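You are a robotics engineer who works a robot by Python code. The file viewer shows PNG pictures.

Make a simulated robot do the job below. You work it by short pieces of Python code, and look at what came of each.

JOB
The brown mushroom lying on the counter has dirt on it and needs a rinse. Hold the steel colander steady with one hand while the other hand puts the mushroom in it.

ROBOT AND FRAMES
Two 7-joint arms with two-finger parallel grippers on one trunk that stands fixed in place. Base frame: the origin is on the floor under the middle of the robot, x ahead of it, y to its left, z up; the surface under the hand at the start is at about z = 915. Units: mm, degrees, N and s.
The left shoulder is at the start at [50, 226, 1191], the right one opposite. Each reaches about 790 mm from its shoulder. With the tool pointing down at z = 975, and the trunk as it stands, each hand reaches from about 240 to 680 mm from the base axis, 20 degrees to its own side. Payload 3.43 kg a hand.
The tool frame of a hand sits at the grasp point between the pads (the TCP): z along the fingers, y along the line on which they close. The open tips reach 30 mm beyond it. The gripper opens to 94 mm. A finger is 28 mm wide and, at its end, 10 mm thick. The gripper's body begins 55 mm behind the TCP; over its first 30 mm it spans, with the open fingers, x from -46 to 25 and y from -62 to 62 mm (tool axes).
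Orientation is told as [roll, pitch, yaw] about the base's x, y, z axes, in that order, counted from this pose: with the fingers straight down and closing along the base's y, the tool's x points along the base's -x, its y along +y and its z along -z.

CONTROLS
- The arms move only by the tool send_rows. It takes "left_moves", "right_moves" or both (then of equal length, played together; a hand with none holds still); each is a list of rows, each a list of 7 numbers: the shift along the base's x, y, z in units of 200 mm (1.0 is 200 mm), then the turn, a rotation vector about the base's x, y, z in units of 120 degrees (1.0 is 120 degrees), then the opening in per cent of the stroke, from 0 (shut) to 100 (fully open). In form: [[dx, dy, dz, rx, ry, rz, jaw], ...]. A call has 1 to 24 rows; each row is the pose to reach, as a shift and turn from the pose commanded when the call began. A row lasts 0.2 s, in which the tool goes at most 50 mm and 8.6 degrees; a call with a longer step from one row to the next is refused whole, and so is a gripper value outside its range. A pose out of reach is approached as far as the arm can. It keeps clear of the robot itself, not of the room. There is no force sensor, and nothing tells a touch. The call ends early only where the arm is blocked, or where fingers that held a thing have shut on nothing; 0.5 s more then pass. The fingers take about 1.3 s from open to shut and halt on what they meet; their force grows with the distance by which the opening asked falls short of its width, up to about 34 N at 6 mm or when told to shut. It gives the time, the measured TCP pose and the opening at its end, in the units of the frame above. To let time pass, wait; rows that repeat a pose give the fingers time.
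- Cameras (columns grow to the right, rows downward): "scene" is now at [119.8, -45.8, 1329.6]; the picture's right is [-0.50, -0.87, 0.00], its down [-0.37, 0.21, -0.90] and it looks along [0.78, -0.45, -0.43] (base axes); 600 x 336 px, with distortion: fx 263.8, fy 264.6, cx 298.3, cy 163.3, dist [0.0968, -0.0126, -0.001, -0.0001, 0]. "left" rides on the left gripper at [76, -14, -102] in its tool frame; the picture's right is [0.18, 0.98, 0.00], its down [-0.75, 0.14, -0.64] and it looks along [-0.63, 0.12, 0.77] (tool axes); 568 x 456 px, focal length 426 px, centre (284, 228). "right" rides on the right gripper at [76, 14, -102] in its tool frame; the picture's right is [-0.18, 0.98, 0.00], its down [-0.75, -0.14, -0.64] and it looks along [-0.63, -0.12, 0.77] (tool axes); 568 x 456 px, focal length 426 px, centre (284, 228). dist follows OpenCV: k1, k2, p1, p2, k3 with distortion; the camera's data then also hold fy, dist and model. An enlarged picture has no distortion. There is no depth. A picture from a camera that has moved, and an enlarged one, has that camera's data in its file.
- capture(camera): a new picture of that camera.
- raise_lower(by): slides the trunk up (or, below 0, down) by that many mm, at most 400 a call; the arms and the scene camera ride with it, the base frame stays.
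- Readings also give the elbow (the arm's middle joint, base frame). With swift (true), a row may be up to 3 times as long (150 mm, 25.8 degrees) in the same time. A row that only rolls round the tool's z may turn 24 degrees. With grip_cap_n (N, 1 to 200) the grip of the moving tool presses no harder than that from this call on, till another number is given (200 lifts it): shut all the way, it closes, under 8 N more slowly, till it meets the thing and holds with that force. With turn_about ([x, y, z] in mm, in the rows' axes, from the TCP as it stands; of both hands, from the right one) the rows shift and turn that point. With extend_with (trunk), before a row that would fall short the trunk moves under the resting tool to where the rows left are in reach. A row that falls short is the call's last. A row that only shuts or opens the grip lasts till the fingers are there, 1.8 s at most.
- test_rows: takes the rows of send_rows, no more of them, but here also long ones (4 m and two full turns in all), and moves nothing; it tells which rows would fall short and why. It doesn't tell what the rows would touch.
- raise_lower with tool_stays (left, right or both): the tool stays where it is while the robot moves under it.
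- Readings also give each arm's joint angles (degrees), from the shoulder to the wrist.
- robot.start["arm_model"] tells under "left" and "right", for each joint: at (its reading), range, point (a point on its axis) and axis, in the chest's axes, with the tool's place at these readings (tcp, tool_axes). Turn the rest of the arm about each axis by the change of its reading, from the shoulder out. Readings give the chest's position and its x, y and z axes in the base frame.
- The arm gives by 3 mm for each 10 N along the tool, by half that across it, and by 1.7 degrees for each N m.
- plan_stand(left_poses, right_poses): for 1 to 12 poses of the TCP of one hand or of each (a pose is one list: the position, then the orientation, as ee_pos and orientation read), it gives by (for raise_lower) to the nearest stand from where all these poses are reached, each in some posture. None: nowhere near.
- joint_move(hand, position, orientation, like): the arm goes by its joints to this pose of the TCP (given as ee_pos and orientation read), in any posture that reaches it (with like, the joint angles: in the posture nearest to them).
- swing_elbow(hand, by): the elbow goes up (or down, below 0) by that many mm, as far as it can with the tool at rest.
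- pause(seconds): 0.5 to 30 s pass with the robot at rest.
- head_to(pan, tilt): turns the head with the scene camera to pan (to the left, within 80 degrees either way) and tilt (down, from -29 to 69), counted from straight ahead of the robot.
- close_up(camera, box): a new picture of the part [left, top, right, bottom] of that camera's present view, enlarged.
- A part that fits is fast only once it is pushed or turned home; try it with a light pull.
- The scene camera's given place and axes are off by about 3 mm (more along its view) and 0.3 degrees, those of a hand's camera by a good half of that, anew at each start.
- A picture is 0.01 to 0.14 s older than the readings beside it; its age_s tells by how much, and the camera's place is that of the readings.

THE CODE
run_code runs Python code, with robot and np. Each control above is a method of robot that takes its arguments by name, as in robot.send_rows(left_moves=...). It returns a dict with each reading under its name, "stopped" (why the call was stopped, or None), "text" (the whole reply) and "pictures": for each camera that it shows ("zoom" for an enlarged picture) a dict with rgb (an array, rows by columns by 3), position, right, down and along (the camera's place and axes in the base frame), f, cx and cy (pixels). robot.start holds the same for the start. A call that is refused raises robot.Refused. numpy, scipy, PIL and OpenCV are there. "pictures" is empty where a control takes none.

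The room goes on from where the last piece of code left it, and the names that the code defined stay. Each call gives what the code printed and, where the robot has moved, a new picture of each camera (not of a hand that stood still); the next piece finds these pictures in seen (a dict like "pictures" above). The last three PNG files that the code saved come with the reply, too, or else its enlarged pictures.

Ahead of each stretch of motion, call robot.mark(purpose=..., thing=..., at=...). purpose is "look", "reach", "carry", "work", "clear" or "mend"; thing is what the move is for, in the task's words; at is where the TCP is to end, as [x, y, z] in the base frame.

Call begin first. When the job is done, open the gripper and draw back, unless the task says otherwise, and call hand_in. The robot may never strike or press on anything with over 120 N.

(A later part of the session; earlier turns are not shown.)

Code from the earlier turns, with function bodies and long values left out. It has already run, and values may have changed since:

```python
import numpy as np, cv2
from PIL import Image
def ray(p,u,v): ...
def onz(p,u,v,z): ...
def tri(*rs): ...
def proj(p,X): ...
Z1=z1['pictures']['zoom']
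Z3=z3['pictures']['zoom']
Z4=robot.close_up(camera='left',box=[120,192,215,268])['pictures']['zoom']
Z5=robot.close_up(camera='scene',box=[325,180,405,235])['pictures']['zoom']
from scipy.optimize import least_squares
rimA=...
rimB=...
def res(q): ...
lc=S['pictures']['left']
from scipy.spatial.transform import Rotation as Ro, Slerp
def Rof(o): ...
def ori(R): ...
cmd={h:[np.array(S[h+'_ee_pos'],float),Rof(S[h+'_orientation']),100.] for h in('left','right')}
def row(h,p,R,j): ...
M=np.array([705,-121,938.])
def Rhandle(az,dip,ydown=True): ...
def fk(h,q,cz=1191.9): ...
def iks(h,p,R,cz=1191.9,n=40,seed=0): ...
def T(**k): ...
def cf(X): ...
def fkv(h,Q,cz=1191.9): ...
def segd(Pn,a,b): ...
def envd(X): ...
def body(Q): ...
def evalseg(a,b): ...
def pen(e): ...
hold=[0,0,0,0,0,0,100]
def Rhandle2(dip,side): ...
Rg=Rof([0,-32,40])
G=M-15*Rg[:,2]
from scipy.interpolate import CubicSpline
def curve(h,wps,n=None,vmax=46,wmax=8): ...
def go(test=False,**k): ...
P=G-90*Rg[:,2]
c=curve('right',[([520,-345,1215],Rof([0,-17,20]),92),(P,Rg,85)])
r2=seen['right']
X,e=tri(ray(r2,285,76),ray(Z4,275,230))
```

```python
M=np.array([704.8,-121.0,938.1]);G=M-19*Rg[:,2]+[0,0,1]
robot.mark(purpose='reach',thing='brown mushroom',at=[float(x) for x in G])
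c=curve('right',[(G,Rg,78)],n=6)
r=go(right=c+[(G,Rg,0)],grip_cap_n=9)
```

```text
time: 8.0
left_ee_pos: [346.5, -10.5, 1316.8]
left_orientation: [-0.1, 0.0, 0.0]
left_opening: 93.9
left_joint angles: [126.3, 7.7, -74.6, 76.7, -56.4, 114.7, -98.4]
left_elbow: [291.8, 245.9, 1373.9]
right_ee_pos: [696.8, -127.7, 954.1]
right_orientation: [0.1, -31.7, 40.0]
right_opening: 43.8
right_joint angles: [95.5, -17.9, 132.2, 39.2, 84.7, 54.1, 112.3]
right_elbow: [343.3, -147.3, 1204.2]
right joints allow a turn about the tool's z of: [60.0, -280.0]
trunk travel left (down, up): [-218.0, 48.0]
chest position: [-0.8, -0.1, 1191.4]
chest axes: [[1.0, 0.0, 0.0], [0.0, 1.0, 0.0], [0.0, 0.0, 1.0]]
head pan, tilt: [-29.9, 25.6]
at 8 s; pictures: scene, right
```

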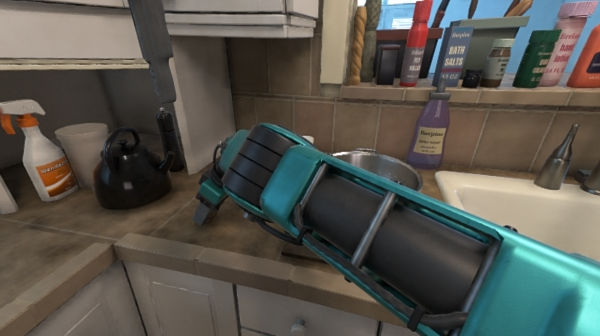

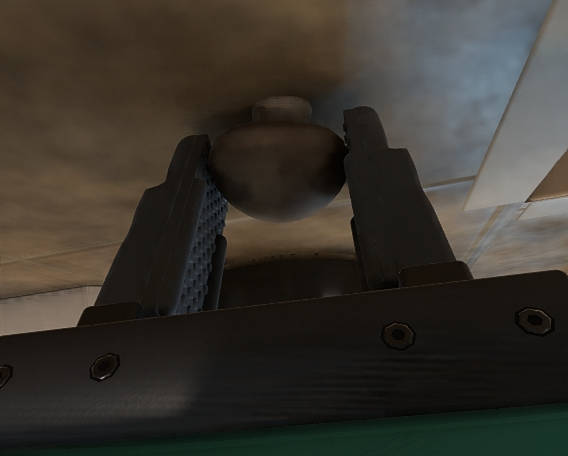

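```python
Rp=Rof([0,0,30]);HOV=np.array([516,-441,1135.])
Rh=Rhandle2(20,20);BAR=np.array([409,-334,1049.]);H=BAR-16*Rh[:,2];PH=H-55*Rh[:,2]
cr=curve('right',[(G+[-8,-25,95],Rof([0,-29,40]),0),([615,-300,1135],Rof([0,-14,36]),0),(HOV,Rp,0)])
cl=curve('left',[(PH,Rh,45)])
print(len(cr),len(cl))
n=22
CR=cr+[cr[-1]]*(n-len(cr));CL=[tuple(cmd['left'])]*(n-len(cl))+cl
for a,b in zip(CR,CL): print(a[0],a[0]+a[1]@[76,14,-102],b[0])
go(test=True,right=CR+[cr[-1],([516,-441,990],Rp,0)],left=CL+[(H,Rh,45)]*2)
```

```text
12 12
[ 696.5 -130.5  975.2] [ 597.1 -195.6 1022.6] [ 346.5  -10.5 1316.8]
[ 694.3 -138.5 1014.6] [ 595.6 -203.  1064.6] [ 346.5  -10.5 1316.8]
[ 687.9 -155.3 1055.1] [ 590.3 -218.6 1108.4] [ 346.5  -10.5 1316.8]
[ 675.6 -183.5 1086.8] [ 579.9 -242.9 1147.5] [ 346.5  -10.5 1316.8]
[ 659.2 -218.1 1109.1] [ 565.6 -273.5 1176.6] [ 346.5  -10.5 1316.8]
[ 640.1 -255.3 1124.2] [ 549.  -306.7 1197.8] [ 346.5  -10.5 1316.8]
[ 619.  -293.2 1133.8] [ 530.7 -340.5 1213.3] [ 346.5  -10.5 1316.8]
[ 595.8 -330.7 1138.8] [ 510.5 -373.1 1224.2] [ 346.5  -10.5 1316.8]
[ 570.8 -367.3 1140.1] [ 489.1 -404.5 1231.2] [ 346.5  -10.5 1316.8]
[ 544.7 -403.2 1138.4] [ 467. -435. 1235.] [ 346.5  -10.5 1316.8]
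[ 525.6 -428.4 1136.2] [ 451.1 -456.3 1236.5] [ 348.   -21.9 1306.1]
[ 516. -441. 1135.] [ 443.2 -466.9 1237. ] [ 351.   -44.8 1284.8]
[ 516. -441. 1135.] [ 443.2 -466.9 1237. ] [ 354.3  -70.  1261.3]
[ 516. -441. 1135.] [ 443.2 -466.9 1237. ] [ 357.5  -95.1 1237.8]
[ 516. -441. 1135.] [ 443.2 -466.9 1237. ] [ 360.8 -120.3 1214.4]
[ 516. -441. 1135.] [ 443.2 -466.9 1237. ] [ 364.1 -145.4 1190.9]
[ 516. -441. 1135.] [ 443.2 -466.9 1237. ] [ 367.4 -170.6 1167.4]
[ 516. -441. 1135.] [ 443.2 -466.9 1237. ] [ 370.7 -195.7 1143.9]
[ 516. -441. 1135.] [ 443.2 -466.9 1237. ] [ 374.  -220.9 1120.4]
[ 516. -441. 1135.] [ 443.2 -466.9 1237. ] [ 377.3 -246.  1097. ]
[ 516. -441. 1135.] [ 443.2 -466.9 1237. ] [ 379.6 -264.  1080.2]
[ 516. -441. 1135.] [ 443.2 -466.9 1237. ] [ 380.8 -273.  1071.8]
TEST: every row is in reach
at 8 s; pictures: scene
```

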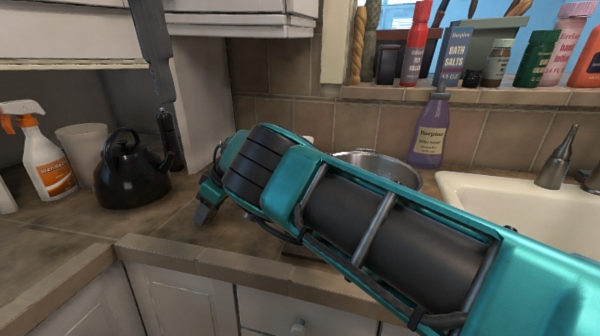

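```python
robot.mark(purpose='carry',thing='brown mushroom',at=[float(x) for x in HOV])
r=go(right=cr)
if r and r['stopped'] is None and r['right_opening']>35:
    robot.mark(purpose='reach',thing='steel colander',at=[float(x) for x in H])
    r=go(left=cl)
```

```text
time: 10.3
left_ee_pos: [346.5, -10.3, 1316.7]
left_orientation: [-0.1, 0.0, 0.0]
left_opening: 93.9
left_joint angles: [126.2, 7.8, -74.7, 76.9, -56.4, 114.6, -98.3]
left_elbow: [290.7, 246.5, 1374.8]
right_ee_pos: [579.1, -348.1, 1137.5]
right_orientation: [0.0, -9.1, 34.1]
right_opening: 28.2
right_joint angles: [118.3, -10.6, 117.7, 58.6, 64.0, 85.2, 105.0]
right_elbow: [321.1, -187.1, 1324.8]
right joints allow a turn about the tool's z of: [70.0, -280.0]
trunk travel left (down, up): [-219.0, 48.0]
chest position: [-0.8, 0.1, 1192.2]
chest axes: [[1.0, -0.0001, 0.0], [0.0001, 1.0, -0.0002], [0.0, 0.0002, 1.0]]
head pan, tilt: [-29.9, 25.6]
stopped in row 9 (right hand): the held thing left the tool; the commanded pose is now the measured one
at 11 s; pictures: scene, right
```

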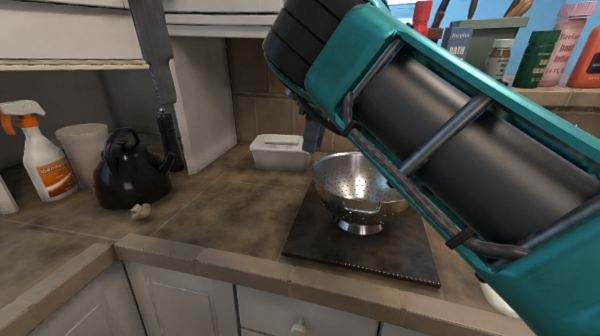

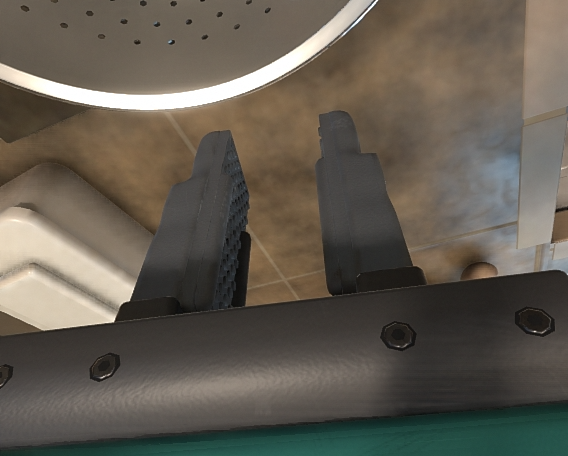

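```python
cmd['right']=[np.array(r['right_ee_pos'],float),Rof(r['right_orientation']),30.]
a=robot.capture(camera='scene');sc2=a['pictures']['scene'];print(a['time'],a['right_opening'])
lc2=robot.capture(camera='left')['pictures']['left']
rc2=robot.capture(camera='right')['pictures']['right']
Z8=robot.close_up(camera='scene',box=[90,170,200,240])['pictures']['zoom']
Z9=robot.close_up(camera='right',box=[420,210,560,322])['pictures']['zoom']
Z10=robot.close_up(camera='left',box=[180,180,380,340])['pictures']['zoom']
print(onz(sc2,141,211,935))
```

```text
Traceback (most recent call last):
  File "code15", line 3, in <module>
    a=robot.capture(camera='scene');sc2=a['pictures']['scene'];print(a['time'],a['right_opening'])
                                                                     ~^^^^^^^^
KeyError: 'time'
at 13 s; pictures: none, as the robot has not moved
```

```python
sc2=robot.capture(camera='scene')['pictures']['scene']
lc2=robot.capture(camera='left')['pictures']['left']
rc2=robot.capture(camera='right')['pictures']['right']
for k,p in(('scene',sc2),('left',lc2),('right',rc2)):
    Image.fromarray(p['rgb']).resize((p['rgb'].shape[1]*2,p['rgb'].shape[0]*2),Image.LANCZOS).save(k+'.png')
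```

```text
at 13 s; pictures: scene.png, left.png, right.png
```

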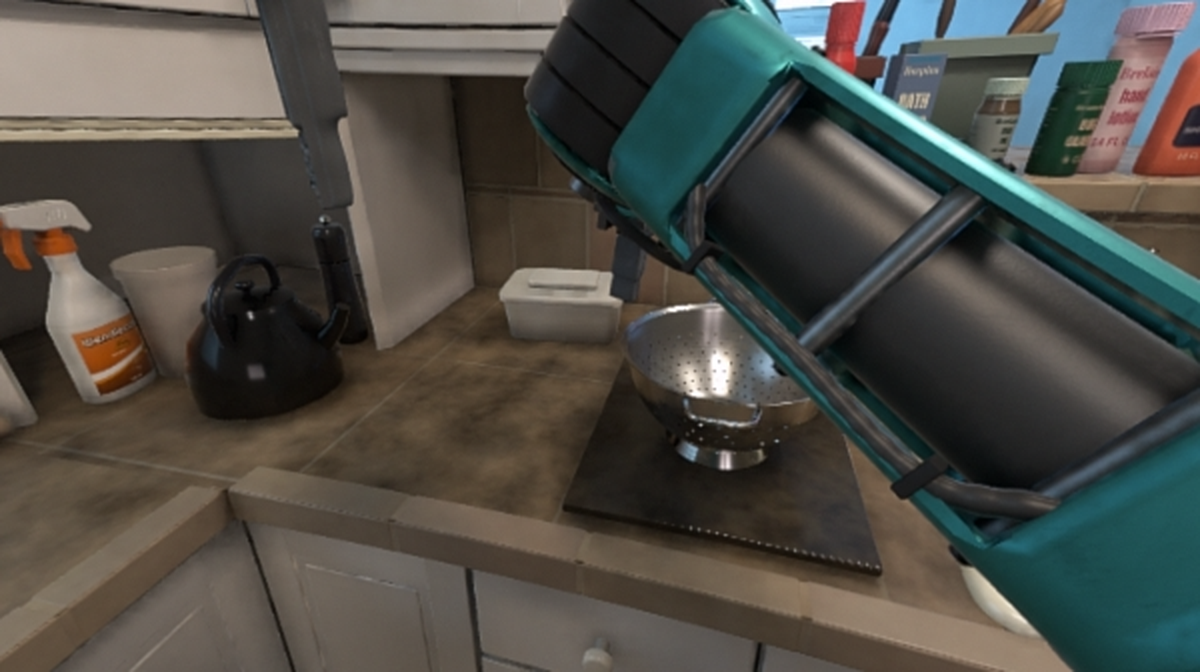

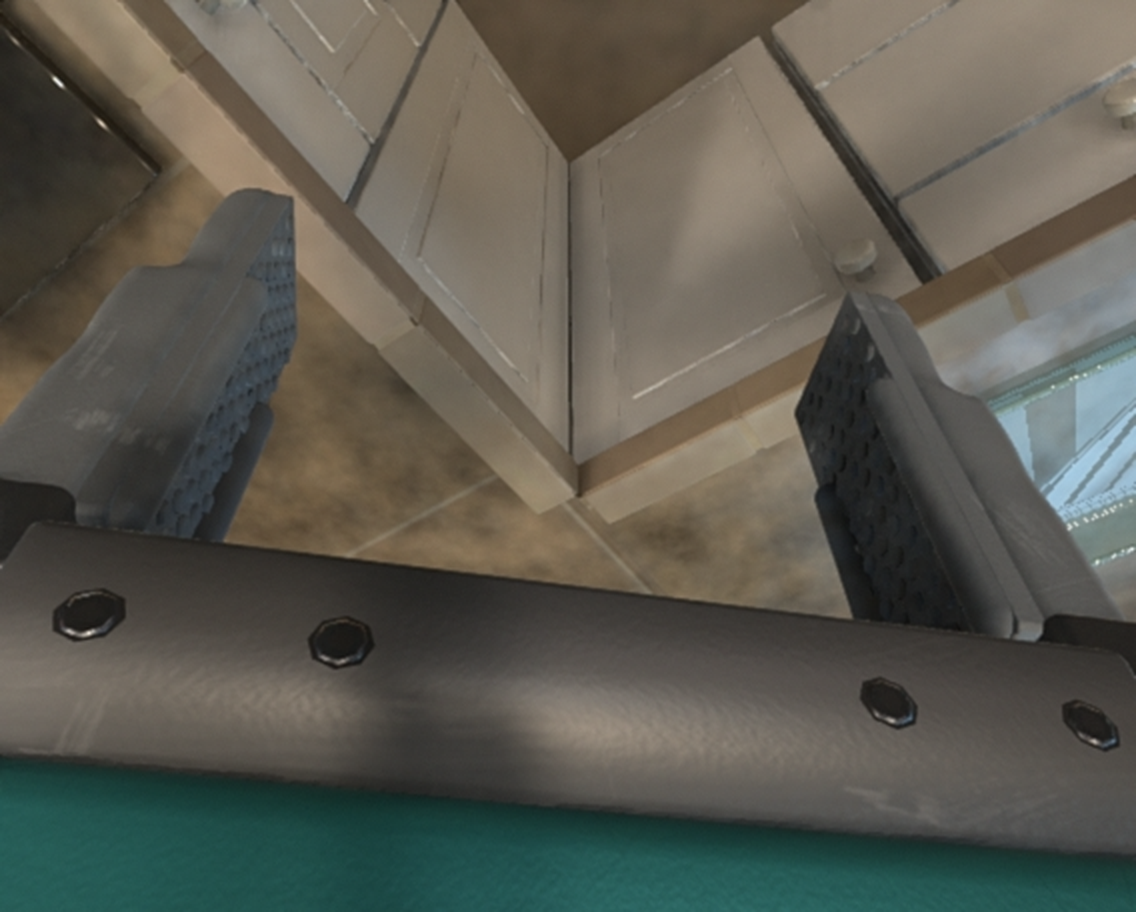

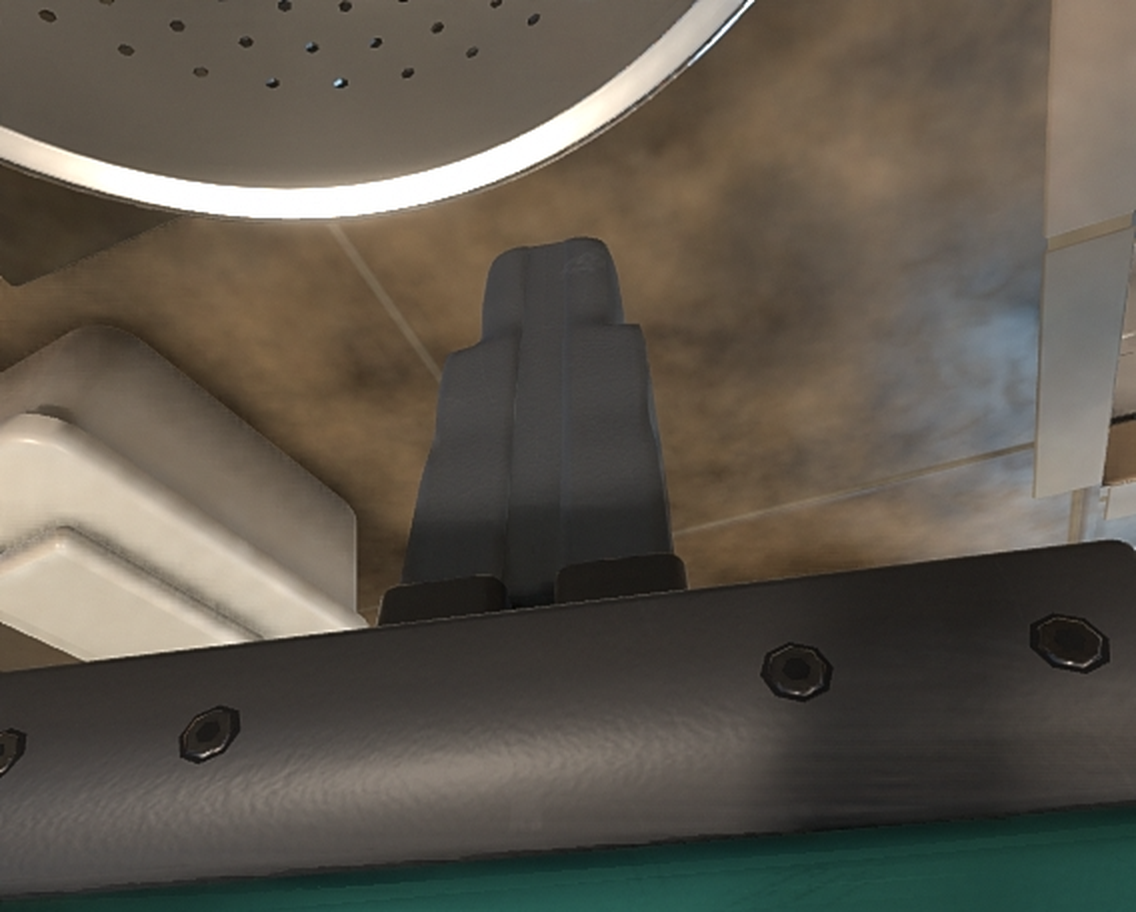

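```python
cmd['right'][2]=0.
print(onz(sc2,2,210,935))
robot.mark(purpose='mend',thing='brown mushroom',at=[float(x) for x in cmd['right'][0]])
r=robot.head_to(pan=8,tilt=30);print(r['text'])
```

```text
[963.  280.6 935. ]
time: 14.8
left_ee_pos: [346.5, -10.5, 1316.8]
left_orientation: [-0.1, 0.0, 0.0]
left_opening: 93.9
left_joint angles: [126.2, 7.8, -74.7, 76.9, -56.4, 114.6, -98.3]
left_elbow: [290.7, 246.5, 1374.8]
right_ee_pos: [579.1, -348.0, 1137.2]
right_orientation: [0.1, -9.1, 34.0]
right_opening: 0.0
right_joint angles: [118.2, -10.6, 117.7, 58.5, 64.1, 85.3, 105.1]
right_elbow: [321.1, -187.1, 1324.8]
trunk travel left (down, up): [-219.0, 48.0]
chest position: [-0.8, -0.1, 1192.2]
chest axes: [[1.0, 0.0, 0.0], [0.0, 1.0, 0.0], [0.0, 0.0, 1.0]]
head pan, tilt: [8.0, 29.9]
at 15 s; pictures: scene, right
```

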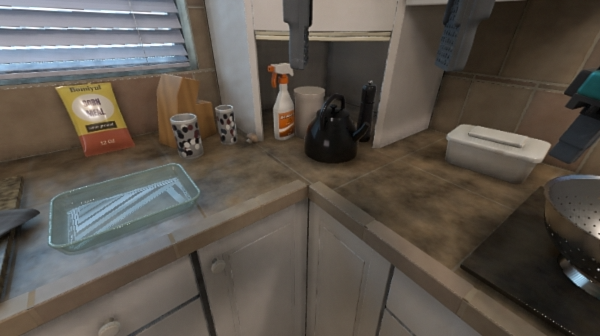

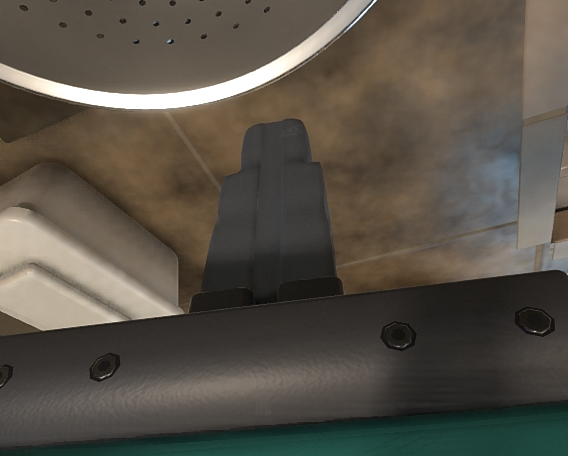

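```python
sc3=robot.capture(camera='scene')['pictures']['scene']
Z8=robot.close_up(camera='scene',box=[200,100,310,165])['pictures']['zoom']
Z9=robot.close_up(camera='scene',box=[0,60,300,260])['pictures']['zoom']
Image.fromarray(sc3['rgb']).resize((1200,672),Image.LANCZOS).save('scene.png')
Image.fromarray(Z8['rgb']).resize((1200,664),Image.LANCZOS).save('z8.png')
Image.fromarray(Z9['rgb']).resize((1200,664),Image.LANCZOS).save('z9.png')
print(onz(sc3,251,138,935),sc3['position'])
```

```text
[950.6 296.5 935. ] [ 129.6   12.6 1323. ]
at 15 s; pictures: scene.png, z8.png, z9.png
```

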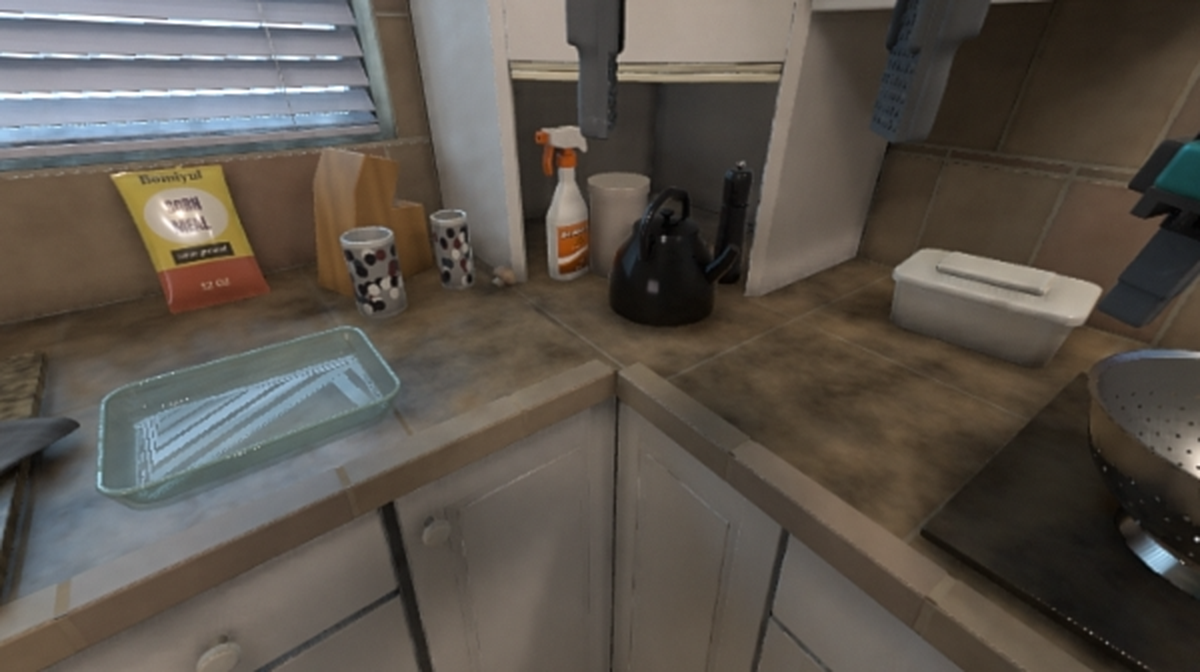

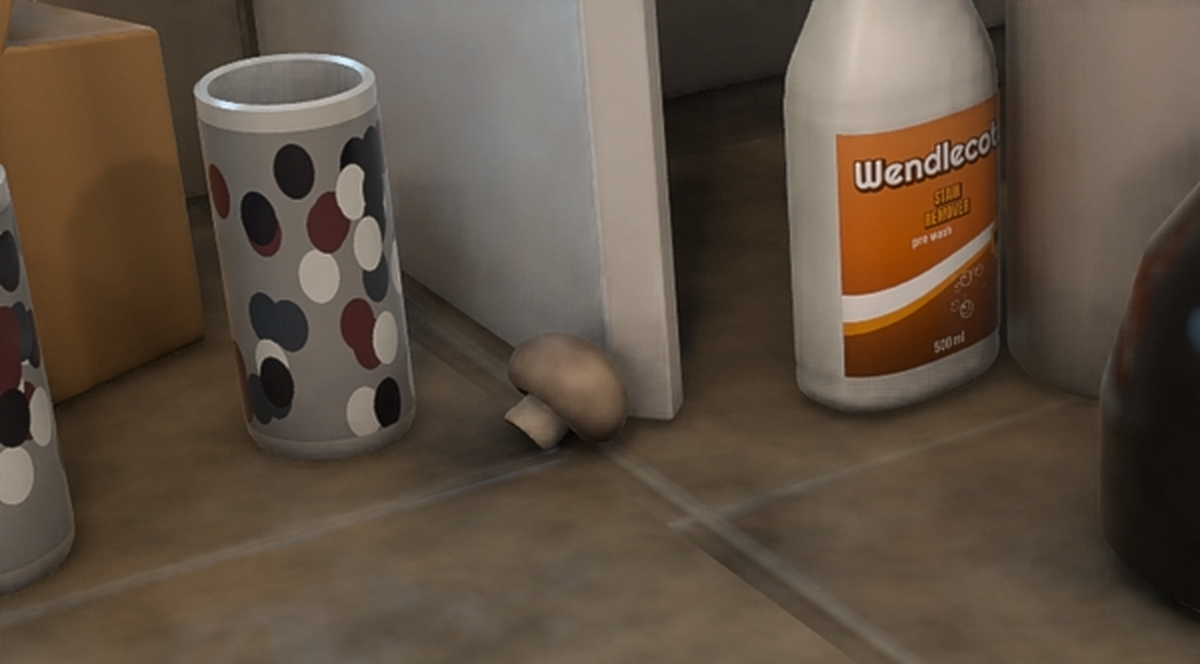

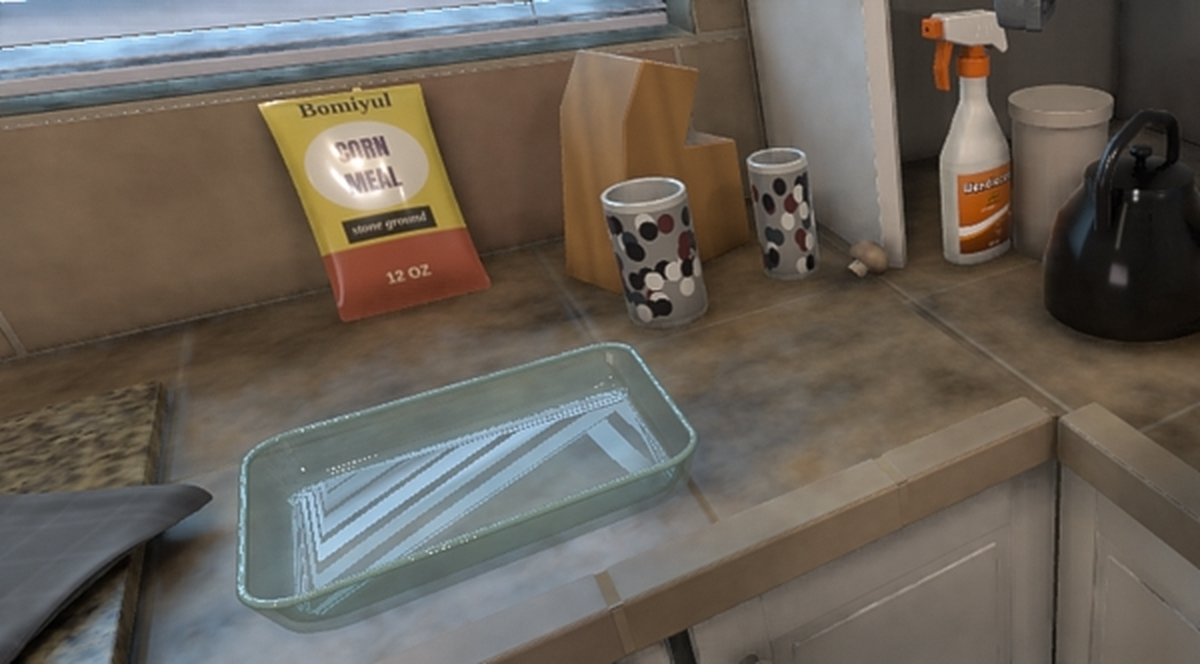

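```python
for x in (920,840,830,820):
    try: print(x,robot.plan_stand(left_poses=[[x,290,960,0,-80,5]])['text'])
    except Exception as ex: print(x,ex)
robot.mark(purpose='mend',thing='brown mushroom',at=[float(x) for x in cmd['left'][0]])
r=robot.head_to(pan=65,tilt=32)
sc4=robot.capture(camera='scene')['pictures']['scene']
Image.fromarray(sc4['rgb']).resize((1200,672),Image.LANCZOS).save('scene.png')
```

```text
920 by: None
840 by: None
830 by: None
820 by: None
at 16 s; pictures: scene, scene.png
```

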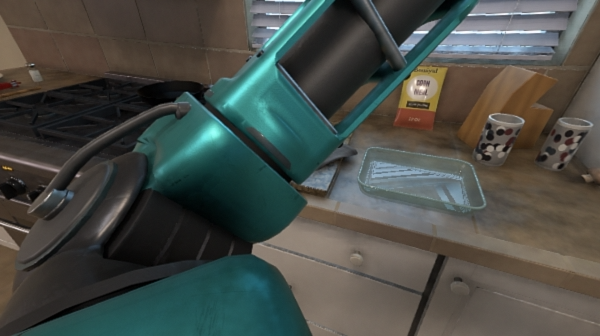

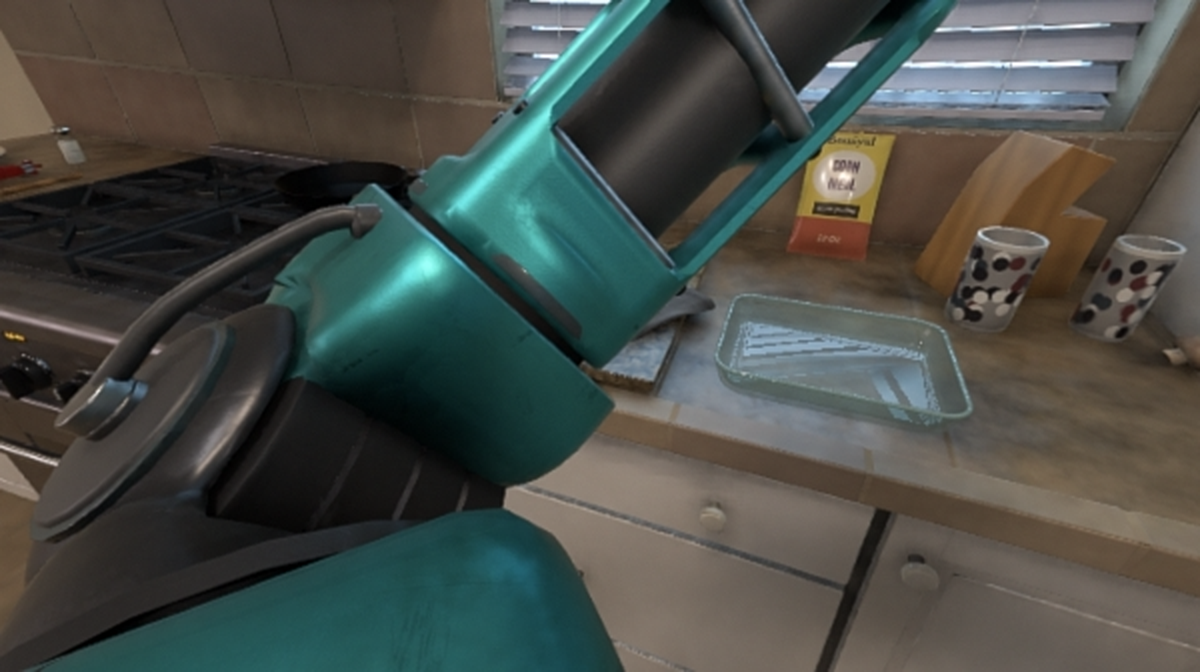

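```python
def f8(u,v,z): return onz(Z8,u/2,v/2,z)
def f9(u,v,z): return onz(Z9,u/2,v/2,z)
def circ(P):
    P=np.array(P)[:,:2];f=least_squares(lambda q:np.linalg.norm(P-q[:2],axis=1)-q[2],[*P.mean(0),40]);return f.x
for zc in (915,920):
    print('counter',zc)
    print('cap',f8(572,385,zc+22),'stem end',f8(528,428,zc+8),'cap contact',f8(595,442,zc),'stem contact',f8(545,449,zc))
    print('panel',f8(674,419,zc),f8(625,416,zc),f8(682,405,zc),f8(510,345,zc),f8(410,278,zc))
    g=circ([f8(u,v,zc) for u,v in((247,432),(270,452),(310,461),(350,459),(390,446),(412,422))]);print('far glass',g)
    for h in(120,130,140): print('  top',h,circ([f8(u,v,zc+h) for u,v in((194,92),(230,62),(300,53),(355,60),(376,78),(345,102),(280,113),(220,109))]))
    print('near glass',circ([f9(u,v,zc) for u,v in((629,312),(645,326),(670,328),(695,320),(708,302))]))
    print('kettle',circ([onz(sc3,u/2,v/2,zc) for u,v in((613,306),(630,320),(660,326),(690,324),(712,313))]))
    print('spray',f8(800,395,zc),f8(860,410,zc),f8(940,398,zc),f8(998,360,zc))
    print('dish rim',[f9(u,v,zc+45) for u,v in((245,600),(245,455),(620,343),(697,450))])
    print('corner',onz(sc3,617/2,371/2,zc+3),'grout end',onz(sc3,668/2,378/2,zc),'board corner',onz(sc3,922/2,532/2,930))
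ZC=robot.close_up(camera='scene',box=[500,110,600,200])['pictures']['zoom']
```

```text
counter 915
cap [949.1 289.7 937. ] stem end [942.3 304.4 923. ] cap contact [950.9 283.9 915. ] stem contact [943.1 299.4 915. ]
panel [972.9 261.6 915. ] [972.9 279.4 915. ] [984.7 261.8 915. ] [1027.4  338.6  915. ] [1085.2  397.7  915. ]
far glass [950.6 378.6  28.1]
  top 120 [962.4 383.4  30.8]
  top 130 [933.5 370.6  29.7]
  top 140 [904.6 357.7  28.7]
near glass [846.2 464.2  37.3]
kettle [933.2  13.8  86.3]
spray [998.9 222.  915. ] [989.4 198.2 915. ] [1003.3  171.9  915. ] [1039.2  156.4  915. ]
dish rim [array([416.8, 480.7, 960. ]), array([531.4, 596. , 960. ]), array([706.9, 426.7, 960. ]), array([578.9, 298.7, 960. ])]
corner [712.6  67.1 918. ] grout end [710.4  -1.  915. ] board corner [ 491.8 -222.   930. ]
counter 920
cap [938.5 286.1 942. ] stem end [932.2 300.8 928. ] cap contact [940.8 280.6 920. ] stem contact [933.1 295.9 920. ]
panel [962.6 258.6 920. ] [962.6 276.1 920. ] [974.2 258.7 920. ] [1016.4  334.6  920. ] [1073.5  393.   920. ]
far glass [940.5 374.2  27.8]
  top 120 [948.  377.   30.3]
  top 130 [919.  364.1  29.2]
  top 140 [890.1 351.2  28.1]
near glass [837.4 458.7  36.9]
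kettle [923.3  13.8  85.2]
spray [988.2 219.5 920. ] [978.9 196.  920. ] [992.6 169.9 920. ] [1028.1  154.7  920. ]
dish rim [array([412.8, 474.2, 965. ]), array([525.8, 588. , 965. ]), array([699., 421., 965.]), array([572.7, 294.8, 965. ])]
corner [705.4  66.4 923. ] grout end [703.3  -0.8 920. ] board corner [ 491.8 -222.   930. ]
at 16 s; pictures: 067_zoom.png
```

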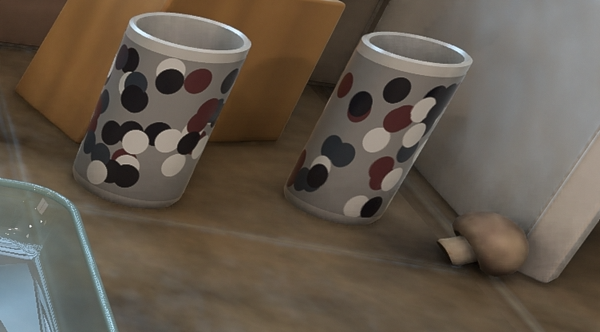

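```python
print('foot',circ([onz(Z5,u,v,930) for u,v in((110,232),(128,268),(170,300),(230,321),(290,327),(350,320),(395,298),(416,272))]))
print('rim scene only',circ([onz(Z1,u,v,1052) for u,v in rimA]),'rim right only',[ (z,circ([onz(Z3,u,v,z) for u,v in rimB])) for z in (1045,1050,1055)])
rimC=[(0,160),(100,196),(200,215),(290,220),(400,210),(500,180),(600,131),(680,76),(752,3)]
for z in (1045,1050,1055): print(z,circ([onz(rc2,u/2,v/2,z) for u,v in rimC]))
PK=np.array([470,-520,1195.]);Rk=Rof([0,-42,64])
print(T(right_moves=[row('right',PK,Rk,85)]))
for dip,side in((0,15),(0,20),(0,25),(0,30),(4,20),(4,25),(7,20)):
    Rh=Rhandle2(dip,side); H=np.array([409,-334,1049.])+5*Rh[:,2]
    print(dip,side,T(right_moves=[row('right',PK,Rk,85)]*3,left_moves=[hold,row('left',H-70*Rh[:,2],Rh,40),row('left',H,Rh,40)]))
```

```text
foot [ 506.5 -435.9   61.9]
rim scene only [ 506.3 -439.5  119.5] rim right only [(1045, array([ 519.6, -438.2,  123.5])), (1050, array([ 515.9, -438.5,  121.9])), (1055, array([ 512.3, -438.7,  120.3]))]
1045 [ 508.5 -446.7  132.2]
1050 [ 508.2 -445.1  128.6]
1055 [ 507.9 -443.4  124.9]
every row is in reach
0 15 left hand would fall short: row 2, 3 (row 2: joint 5 at its end (1 is at the shoulder); short by 65.0 mm and 17.0 degrees; another posture of the arm reaches the last pose; with extend_with the robot looks for a place from which the rows are in reach)
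0 20 every row is in reach
0 25 every row is in reach
0 30 every row is in reach
4 20 every row is in reach
4 25 every row is in reach
7 20 every row is in reach
at 16 s; pictures: scene
```

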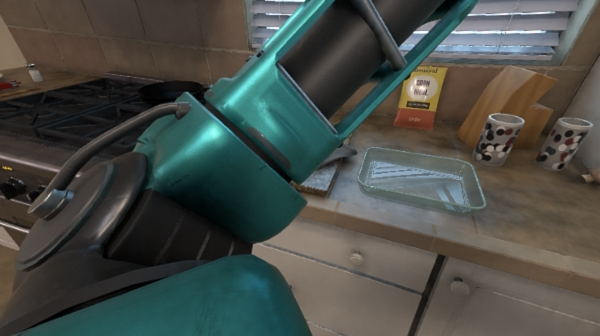

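```python
def RC(az,dip,roll=0): return Ro.from_euler('xyz',[roll,dip,az],degrees=True).as_matrix()
C0=np.array([509,-441,1058.]);RC0=RC(-44.5,0)
for side in (20,25):
    Rh=Rhandle2(0,side); H=C0+RC0@[-149,0,-5]+5*Rh[:,2]
    gR=RC0.T@Rh;gp=RC0.T@(H-C0)
    def hand(c,R): return np.array(c)+R@gp,R@gR
    def handbar(b,R): return hand(np.array(b)-R@[149,0,-5],R)
    seq=[(H-70*Rh[:,2],Rh),(H,Rh),hand(C0+[0,0,25],RC0),hand([600,-250,1090],RC(-20,0)),hand([670,0,1095],RC(5,10)),hand([730,190,1110],RC(20,30)),handbar([959,303,990],RC(20,45)),handbar([959,303,940],RC(20,46)),handbar([800,230,940],RC(20,46))]
    print([round(np.linalg.norm(p-190*R[:,2]-[50,226,1192])) for p,R in seq])
    print(side,T(right_moves=[row('right',PK,Rk,85)]*10,left_moves=[hold]+[row('left',p,R,40) for p,R in seq]))
```

```text
[434, 500, 494, 421, 356, 407, 589, 587, 433]
20 left hand would fall short: row 8, 9, 10 (row 8: joint 3, 7 at its end (1 is at the shoulder); short by 134.0 mm and 13.0 degrees; another posture of the arm reaches the last pose; with extend_with the robot looks for a place from which the rows are in reach)
[439, 503, 497, 420, 352, 404, 588, 586, 429]
25 left hand would fall short: row 8, 9, 10 (row 8: joint 3, 7 at its end (1 is at the shoulder); short by 134.0 mm and 13.0 degrees; another posture of the arm reaches the last pose; with extend_with the robot looks for a place from which the rows are in reach)
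at 16 s; pictures: scene
```

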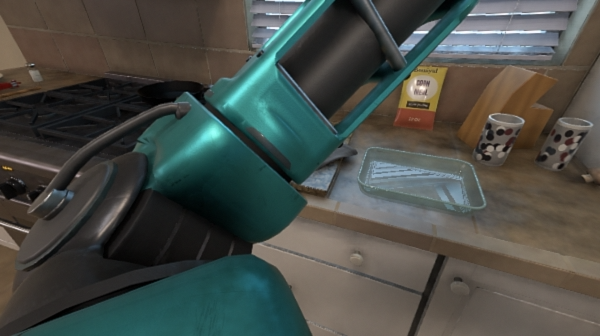

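```python
def Rz(a): return Ro.from_euler('z',a,degrees=True).as_matrix()
Rs=cmd['left'][1];ps=cmd['left'][0]
for side in (20,25):
  for sg in (1,-1):
    Rd=Rhandle2(0,side);Rh=Rd@Rz(180); H=C0+RC0@[-149,0,-5]+5*Rh[:,2];PH=H-75*Rh[:,2]
    gR=RC0.T@Rh;gp=RC0.T@(H-C0)
    sl=Slerp([0,1],Ro.from_matrix([Rs,Rd]))
    pre=[(ps+(PH-ps)*u,sl(u).as_matrix()@Rz(sg*180*u)) for u in(.25,.5,.75,1)]
    tot=sum(np.degrees(Ro.from_matrix(b[1]@a[1].T).magnitude()) for a,b in zip([(0,Rs)]+pre,pre))
    seq=pre+[(H,Rh),hand(C0+[0,0,25],RC0),hand([600,-250,1090],RC(-20,0)),hand([670,0,1095],RC(5,10)),hand([730,190,1110],RC(20,30)),handbar([959,303,990],RC(20,45)),handbar([959,303,940],RC(20,46)),handbar([800,230,940],RC(20,46)),hand([670,0,1095],RC(5,10)),hand([600,-250,1090],RC(-20,0)),hand(C0+[0,0,25],RC0),(H,Rh),(PH,Rh)]
    try: print(side,sg,round(tot),T(right_moves=[row('right',PK,Rk,85)]*(len(seq)+1),left_moves=[hold]+[row('left',p,R,40) for p,R in seq]))
    except Exception as ex: print(side,sg,ex)
```

```text
20 1 182 left hand would fall short: row 5, 6, 7, 8, 9, 11, 12, 13, 15, 16, 17, 18 (row 5: joint 5, 7 at its end (1 is at the shoulder); short by 64.0 mm and 35.0 degrees; another posture of the arm reaches the last pose; with extend_with the robot looks for a place from which the rows are in reach)
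20 -1 219 left hand would fall short: row 5, 6, 7, 8, 9, 11, 12, 13, 15, 16, 17, 18 (row 5: joint 2 at its end (1 is at the shoulder); short by 45.0 mm and 150.0 degrees; another posture of the arm reaches the last pose; with extend_with the robot looks for a place from which the rows are in reach)
25 1 186 left hand would fall short: row 5, 6, 7, 8, 9, 10, 11, 12, 13, 14, 15, 16, 17, 18 (row 5: joint 5, 7 at its end (1 is at the shoulder); short by 60.0 mm and 35.0 degrees; another posture of the arm reaches the last pose; with extend_with the robot looks for a place from which the rows are in reach)
25 -1 215 left hand would fall short: row 5, 6, 7, 8, 9, 10, 11, 12, 13, 14, 15, 16, 17, 18 (row 5: joint 2 at its end (1 is at the shoulder); short by 40.0 mm and 134.0 degrees; another posture of the arm reaches the last pose; with extend_with the robot looks for a place from which the rows are in reach)
at 16 s; pictures: scene
```

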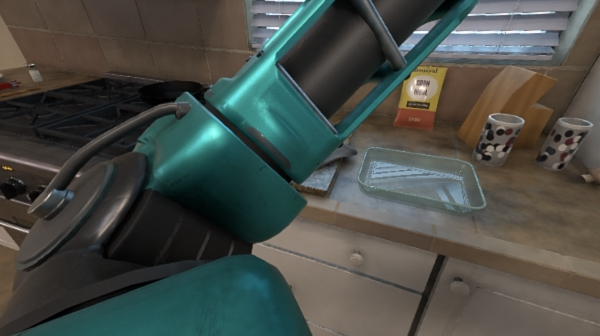

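```python
side=20
Rd=Rhandle2(0,side);Rh=Rd@Rz(180); H=C0+RC0@[-149,0,-5]+5*Rh[:,2];PH=H-75*Rh[:,2]
gR=RC0.T@Rh;gp=RC0.T@(H-C0)
for nm,(p,R) in dict(PH=(PH,Rh),H=(H,Rh),mid=hand([670,0,1095],RC(5,10)),rake=handbar([959,303,940],RC(20,46))).items():
    print(nm)
    for q,e in iks('left',p,R,n=24): print('  ',q,e)
```

```text
PH
   [  16.1  -18.1  -52.6   96.2   18.1  -31.1 -103.4] [140.4 115.9 922.7]
   [  16.6  -17.8  -53.    96.1 -162.3   30.9   77.7] [142.8 117.6 922.8]
   [  12.7  -20.7  -50.    96.1 -159.1   32.5   69. ] [123.9 103.8 922.8]
   [ 24.4 -12.7 -59.5  96.1   9.6 -28.5 -83.6] [180.3 142.  929.7]
   [ 34.8  -7.7 -68.2  96.2  -1.9 -27.8 -59. ] [226.4 166.5 950.9]
   [ 35.3  -7.5 -68.6  96.2  -2.6 -27.8 -57.7] [228.7 167.5 952.3]
   [ 37.9  -6.6 -70.8  96.2  -5.4 -28.  -51.8] [239.2 172.2 959.4]
   [ 42.3  -5.2 -74.7  96.2 -10.1 -28.7 -41.8] [256.5 179.  973.1]
   [ 50.5  -3.5 -81.8  96.2 -17.3 -30.7 -24.9] [ 284.8  187.4 1001.9]
   [ 51.6  -3.3 -82.8  96.2 -18.1 -31.1 -22.7] [ 288.4  188.1 1006.3]
   [ 54.8  -3.  -85.6  96.2 -20.3 -32.1 -16.9] [ 297.8  189.7 1018.7]
H
   [ 34.3 -23.  -60.7  74.6   7.1 -20.1 -77.2] [211.9  91.  972. ]
   [ 34.3 -23.  -60.7  74.6   7.  -20.1 -77.1] [212.  91. 972.]
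   [ 34.7 -22.8 -61.1  74.6   6.5 -20.1 -75.9] [213.5  91.9 972.7]
   [ 44.5 -18.7 -71.1  74.6  -8.7 -20.3 -45.7] [252.  110.2 995.4]
   [ 47.  -18.  -73.7  74.6 -12.2 -20.7 -38.5] [ 260.8  113.7 1002.9]
   [ 49.5 -17.3 -76.4  74.5 164.   21.3 149.1] [ 269.2  116.7 1010.8]
   [ 54.2 -16.4 -81.   74.6 -20.4 -22.8 -19.6] [ 283.5  120.8 1027. ]
   [ 55.6 -16.2 -82.5  74.6 -21.7 -23.3 -16.2] [ 287.5  121.7 1032.2]
   [ 62.7 -15.8 -89.8  74.6 -26.7 -26.2  -0.7] [ 305.1  123.9 1060.5]
mid
   [ 22.2 -15.1 -29.4 114.7 159.6  62.3 104.8] [175.9 137.1 929.2]
   [ 23.9 -12.2 -31.3 114.7 -19.9 -63.5 -71.6] [185.2 151.3 929.4]
   [ 20.5 -18.1 -27.6 114.7 -20.7 -61.1 -79. ] [166.6 122.4 930.3]
   [ 26.2  -8.6 -33.7 114.7 -19.3 -65.  -67. ] [197.  169.1 931.3]
   [ 27.3  -7.1 -34.8 114.7 -18.9 -65.6 -65.1] [202.1 176.7 932.7]
   [ 38.3   5.9 -46.2 114.7 -15.  -70.7 -47. ] [249.1 242.2 962.1]
   [ 51.7  15.8 -59.9 114.7  -9.8 -74.4 -29.7] [ 289.2  291.6 1015.5]
   [ 64.7  21.2 -73.2 114.7  -4.9 -76.2 -15.5] [ 314.8  317.4 1072.9]
   [ 81.3  23.4 -90.  114.7   1.  -76.7   1. ] [ 333.4  328.1 1148.4]
rake
   [ 83.3   2.6  -0.8  31.2   8.3 -67.7 -79.7] [ 353.8  239.  1176.2]
   [ 85.6  -5.9  31.9  31.2 159.6  66.7  90.4] [ 353.7  204.8 1185.8]
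   [ 86.2  -6.8  35.6  31.2 -23.6 -66.3 -90.6] [ 353.5  201.5 1188. ]
   [ 87.6  13.  -43.7  31.2  45.7 -62.3 -68.3] [ 349.4  280.7 1193.8]
   [ 90.3  15.2 -56.9  31.2  57.  -59.6 -65.7] [ 347.5  289.3 1204.5]
   [ 91.7  16.  -62.8  31.2  62.  -58.2 -64.8] [ 346.5  292.2 1209.8]
   [  92.2   16.2  -65.1   31.2 -116.    57.7  115.5] [ 346.2  293.2 1211.8]
   [  93.5   16.7  -70.2   31.2 -111.6   56.5  116.1] [ 345.4  295.1 1216.6]
   [  96.   -12.9   80.2   31.2  -61.9  -58.3 -100.4] [ 348.6  177.2 1226.9]
   [ 102.    17.2 -103.    31.2   97.7  -48.1  -62.6] [ 340.4  297.  1249.2]
   [110.8  -7.2 142.6  31.4  58.1  42.1  80.2] [ 338.8  199.6 1284.7]
at 16 s; pictures: none, as the robot has not moved
```

```python
robot.mark(purpose='mend',thing='brown mushroom',at=[float(x) for x in PK])
r=go(right=curve('right',[(PK,Rk,90)]))
r=robot.head_to(pan=-25,tilt=30)
ql=np.array(r['left_joint angles']);qt=np.array([51.6,-3.3,-82.8,96.2,-18.1,-31.1,-22.7])
p,R,J=fkv('left',ql+(qt-ql)*np.linspace(0,1,11)[:,None])
for i in range(11): print(p[i],J[i,5],J[i,3])
```

```text
time: 18.5
left_ee_pos: [346.5, -10.4, 1316.8]
left_orientation: [-0.1, 0.0, 0.0]
left_opening: 93.9
left_joint angles: [126.2, 7.8, -74.6, 76.9, -56.4, 114.5, -98.3]
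left_elbow: [290.7, 246.5, 1374.8]
right_ee_pos: [472.0, -519.2, 1195.9]
right_orientation: [-0.1, -42.0, 64.2]
right_opening: 84.5
right_joint angles: [128.7, 28.2, 122.5, 45.2, 65.8, 107.9, 60.3]
right_elbow: [260.7, -385.9, 1346.7]
right joints allow a turn about the tool's z of: [110.0, -240.0]
trunk travel left (down, up): [-219.0, 48.0]
chest position: [-0.8, 0.0, 1192.2]
chest axes: [[1.0, -0.0001, 0.0], [0.0001, 1.0, -0.0002], [0.0, 0.0002, 1.0]]
head pan, tilt: [65.1, 32.0]
[ 346.7   -9.7 1317.7] [ 346.5   -9.9 1507.7] [ 291.9  247.7 1375.5]
[ 345.2  -63.6 1273.7] [ 374.7  -23.  1456.9] [ 314.1  241.8 1342.5]
[ 335.8 -114.2 1241.5] [ 394.5  -35.2 1404. ] [ 331.8  235.8 1306.7]
[ 324.7 -159.7 1221. ] [ 405.9  -46.7 1350.4] [ 344.5  229.8 1268.9]
[ 317.6 -198.6 1209.2] [ 409.   -57.3 1297.3] [ 352.1  223.9 1229.8]
[ 317.8 -230.2 1201.3] [ 404.3  -67.  1246.1] [ 354.4  217.9 1190. ]
[ 326.3 -254.  1191.5] [ 392.4  -75.9 1197.8] [ 351.3  212.  1150.2]
[ 341.  -270.  1174.2] [ 373.9  -84.  1153.6] [ 342.9  206.  1111.3]
[ 357.5 -278.3 1145.7] [ 349.8  -91.1 1114.3] [ 329.5  200.1 1073.8]
[ 369.9 -279.4 1104.7] [ 321.   -97.3 1080.6] [ 311.2  194.2 1038.6]
[ 372.2 -273.4 1052.8] [ 288.8 -102.7 1052.9] [ 288.3  188.3 1006.2]
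at 21 s; pictures: scene, right
```

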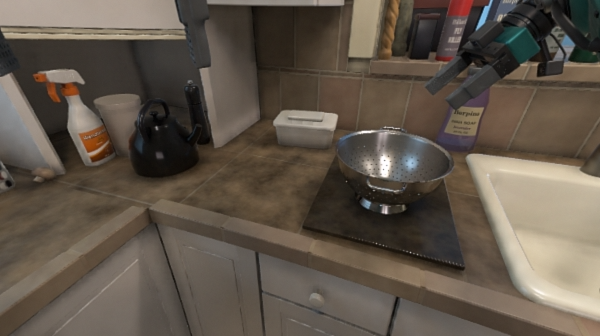

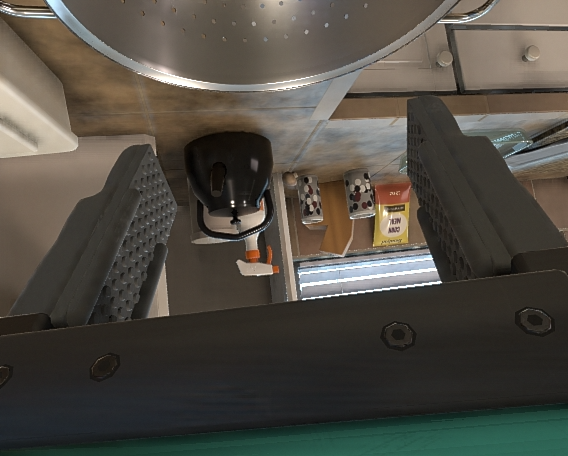

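```python
Rh=Rhandle2(0,20)@Rz(180);H=C0+RC0@[-149,0,-5]+5*Rh[:,2];PH=H-75*Rh[:,2]
n=24;w=np.cumsum(np.minimum(1,np.minimum((np.arange(n)+1)/1.7,(n-np.arange(n))/1.9)));w/=w[-1]
p,R,J=fkv('left',ql+(qt-ql)*w[:,None])
print(np.degrees(Ro.from_matrix(R[1:]@R[:-1].transpose(0,2,1)).magnitude()).max())
robot.mark(purpose='mend',thing='steel colander',at=[float(x) for x in H])
c=[(p[i],R[i],100-65*w[i]) for i in range(n-1)]+[(PH,Rh,35)]
try:
    r=go(left=c)
except robot.Refused as ex: print(ex)
```

```text
9.878201424511012
TEST: left hand would fall short: row 22 (row 22: joint 2 at its end (1 is at the shoulder); short by 15.0 mm and 254.0 degrees; another posture of the arm reaches the last pose; with extend_with the robot looks for a place from which the rows are in reach)
at 21 s; pictures: scene
```

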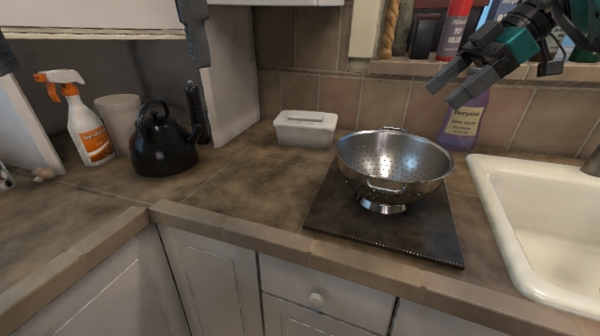

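```python
r=robot.joint_move(hand='left',position=[float(x) for x in PH],orientation=[float(x) for x in ori(Rh)],like=[float(x) for x in qt]);print(r['text'])
cmd['left']=[PH.copy(),Rh,100.]
ZL=robot.close_up(camera='left',box=[130,0,450,256])['pictures']['zoom']
ZS=robot.close_up(camera='scene',box=[320,120,470,230])['pictures']['zoom']
```

```text
time: 24.3
left_ee_pos: [371.1, -273.2, 1052.1]
left_orientation: [90.2, -0.2, -154.0]
left_opening: 93.9
left_joint angles: [56.8, -2.9, -87.5, 96.2, -22.0, -32.9, -12.6]
left_elbow: [305.3, 188.2, 1028.2]
right_ee_pos: [471.8, -519.6, 1195.8]
right_orientation: [0.0, -42.0, 64.1]
right_opening: 84.5
right_joint angles: [128.7, 28.2, 122.4, 45.2, 65.8, 107.9, 60.4]
right_elbow: [260.7, -385.9, 1346.7]
trunk travel left (down, up): [-219.0, 48.0]
chest position: [-0.8, -0.1, 1192.1]
chest axes: [[1.0, 0.0, 0.0], [0.0, 1.0, 0.0], [0.0, 0.0, 1.0]]
head pan, tilt: [-25.0, 30.1]
at 24 s; pictures: scene, left, 092_zoom.png, 093_zoom.png
```

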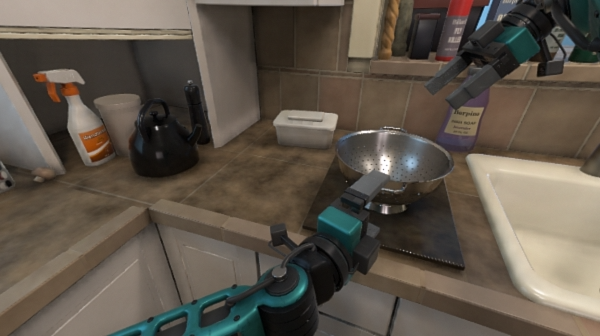

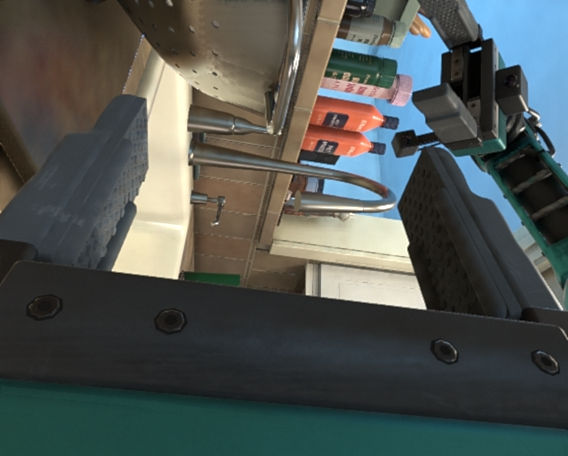

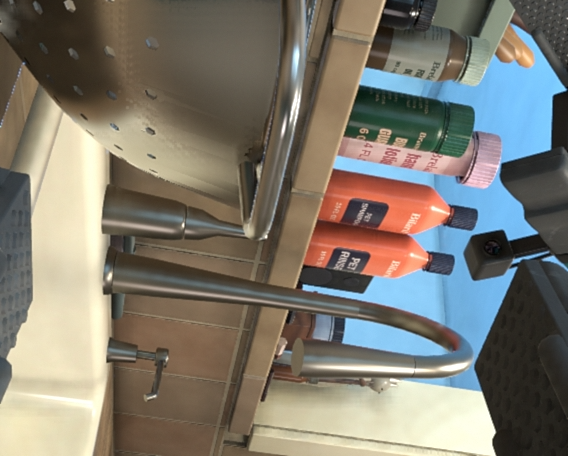

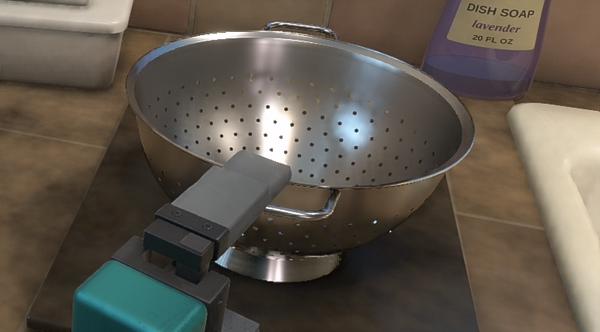

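```python
ZL=robot.close_up(camera='left',box=[190,0,370,144])['pictures']['zoom']
ZR=robot.close_up(camera='right',box=[245,150,340,226])['pictures']['zoom']
ZR2=robot.close_up(camera='right',box=[410,0,510,80])['pictures']['zoom']
def save(p,nm,k=2,pts=None):
    im=np.array(Image.fromarray(p['rgb']).resize((p['rgb'].shape[1]*k,p['rgb'].shape[0]*k),Image.LANCZOS))
    if pts is not None:
        for u,v in proj(p,np.array(pts)):
            if abs(u)<5000 and abs(v)<5000: cv2.circle(im,(int(u*k),int(v*k)),2,(0,255,0),-1)
    Image.fromarray(im).save(nm+'.png')
hl=np.array([(-113,35,-5),(-128,30,-5),(-141,26,-5),(-149,15,-5),(-149,0,-5),(-149,-15,-5),(-141,-26,-5),(-128,-30,-5),(-113,-35,-5)],float)
an=np.radians(np.arange(0,360,6));rim=np.stack([119.5*np.cos(an),119.5*np.sin(an),0*an],1);foot=np.stack([61*np.cos(an),61*np.sin(an),0*an-128],1)
model=np.r_[hl,hl*[-1,1,1],rim,foot]
save(ZL,'zl',2,C0+model@RC0.T);save(ZR,'zr',2);save(ZR2,'zr2',2,C0+model@RC0.T)
print(ZL['position'])
```

```text
[ 394.9 -148.9 1038.8]
at 24 s; pictures: zl.png, zr.png, zr2.png
```

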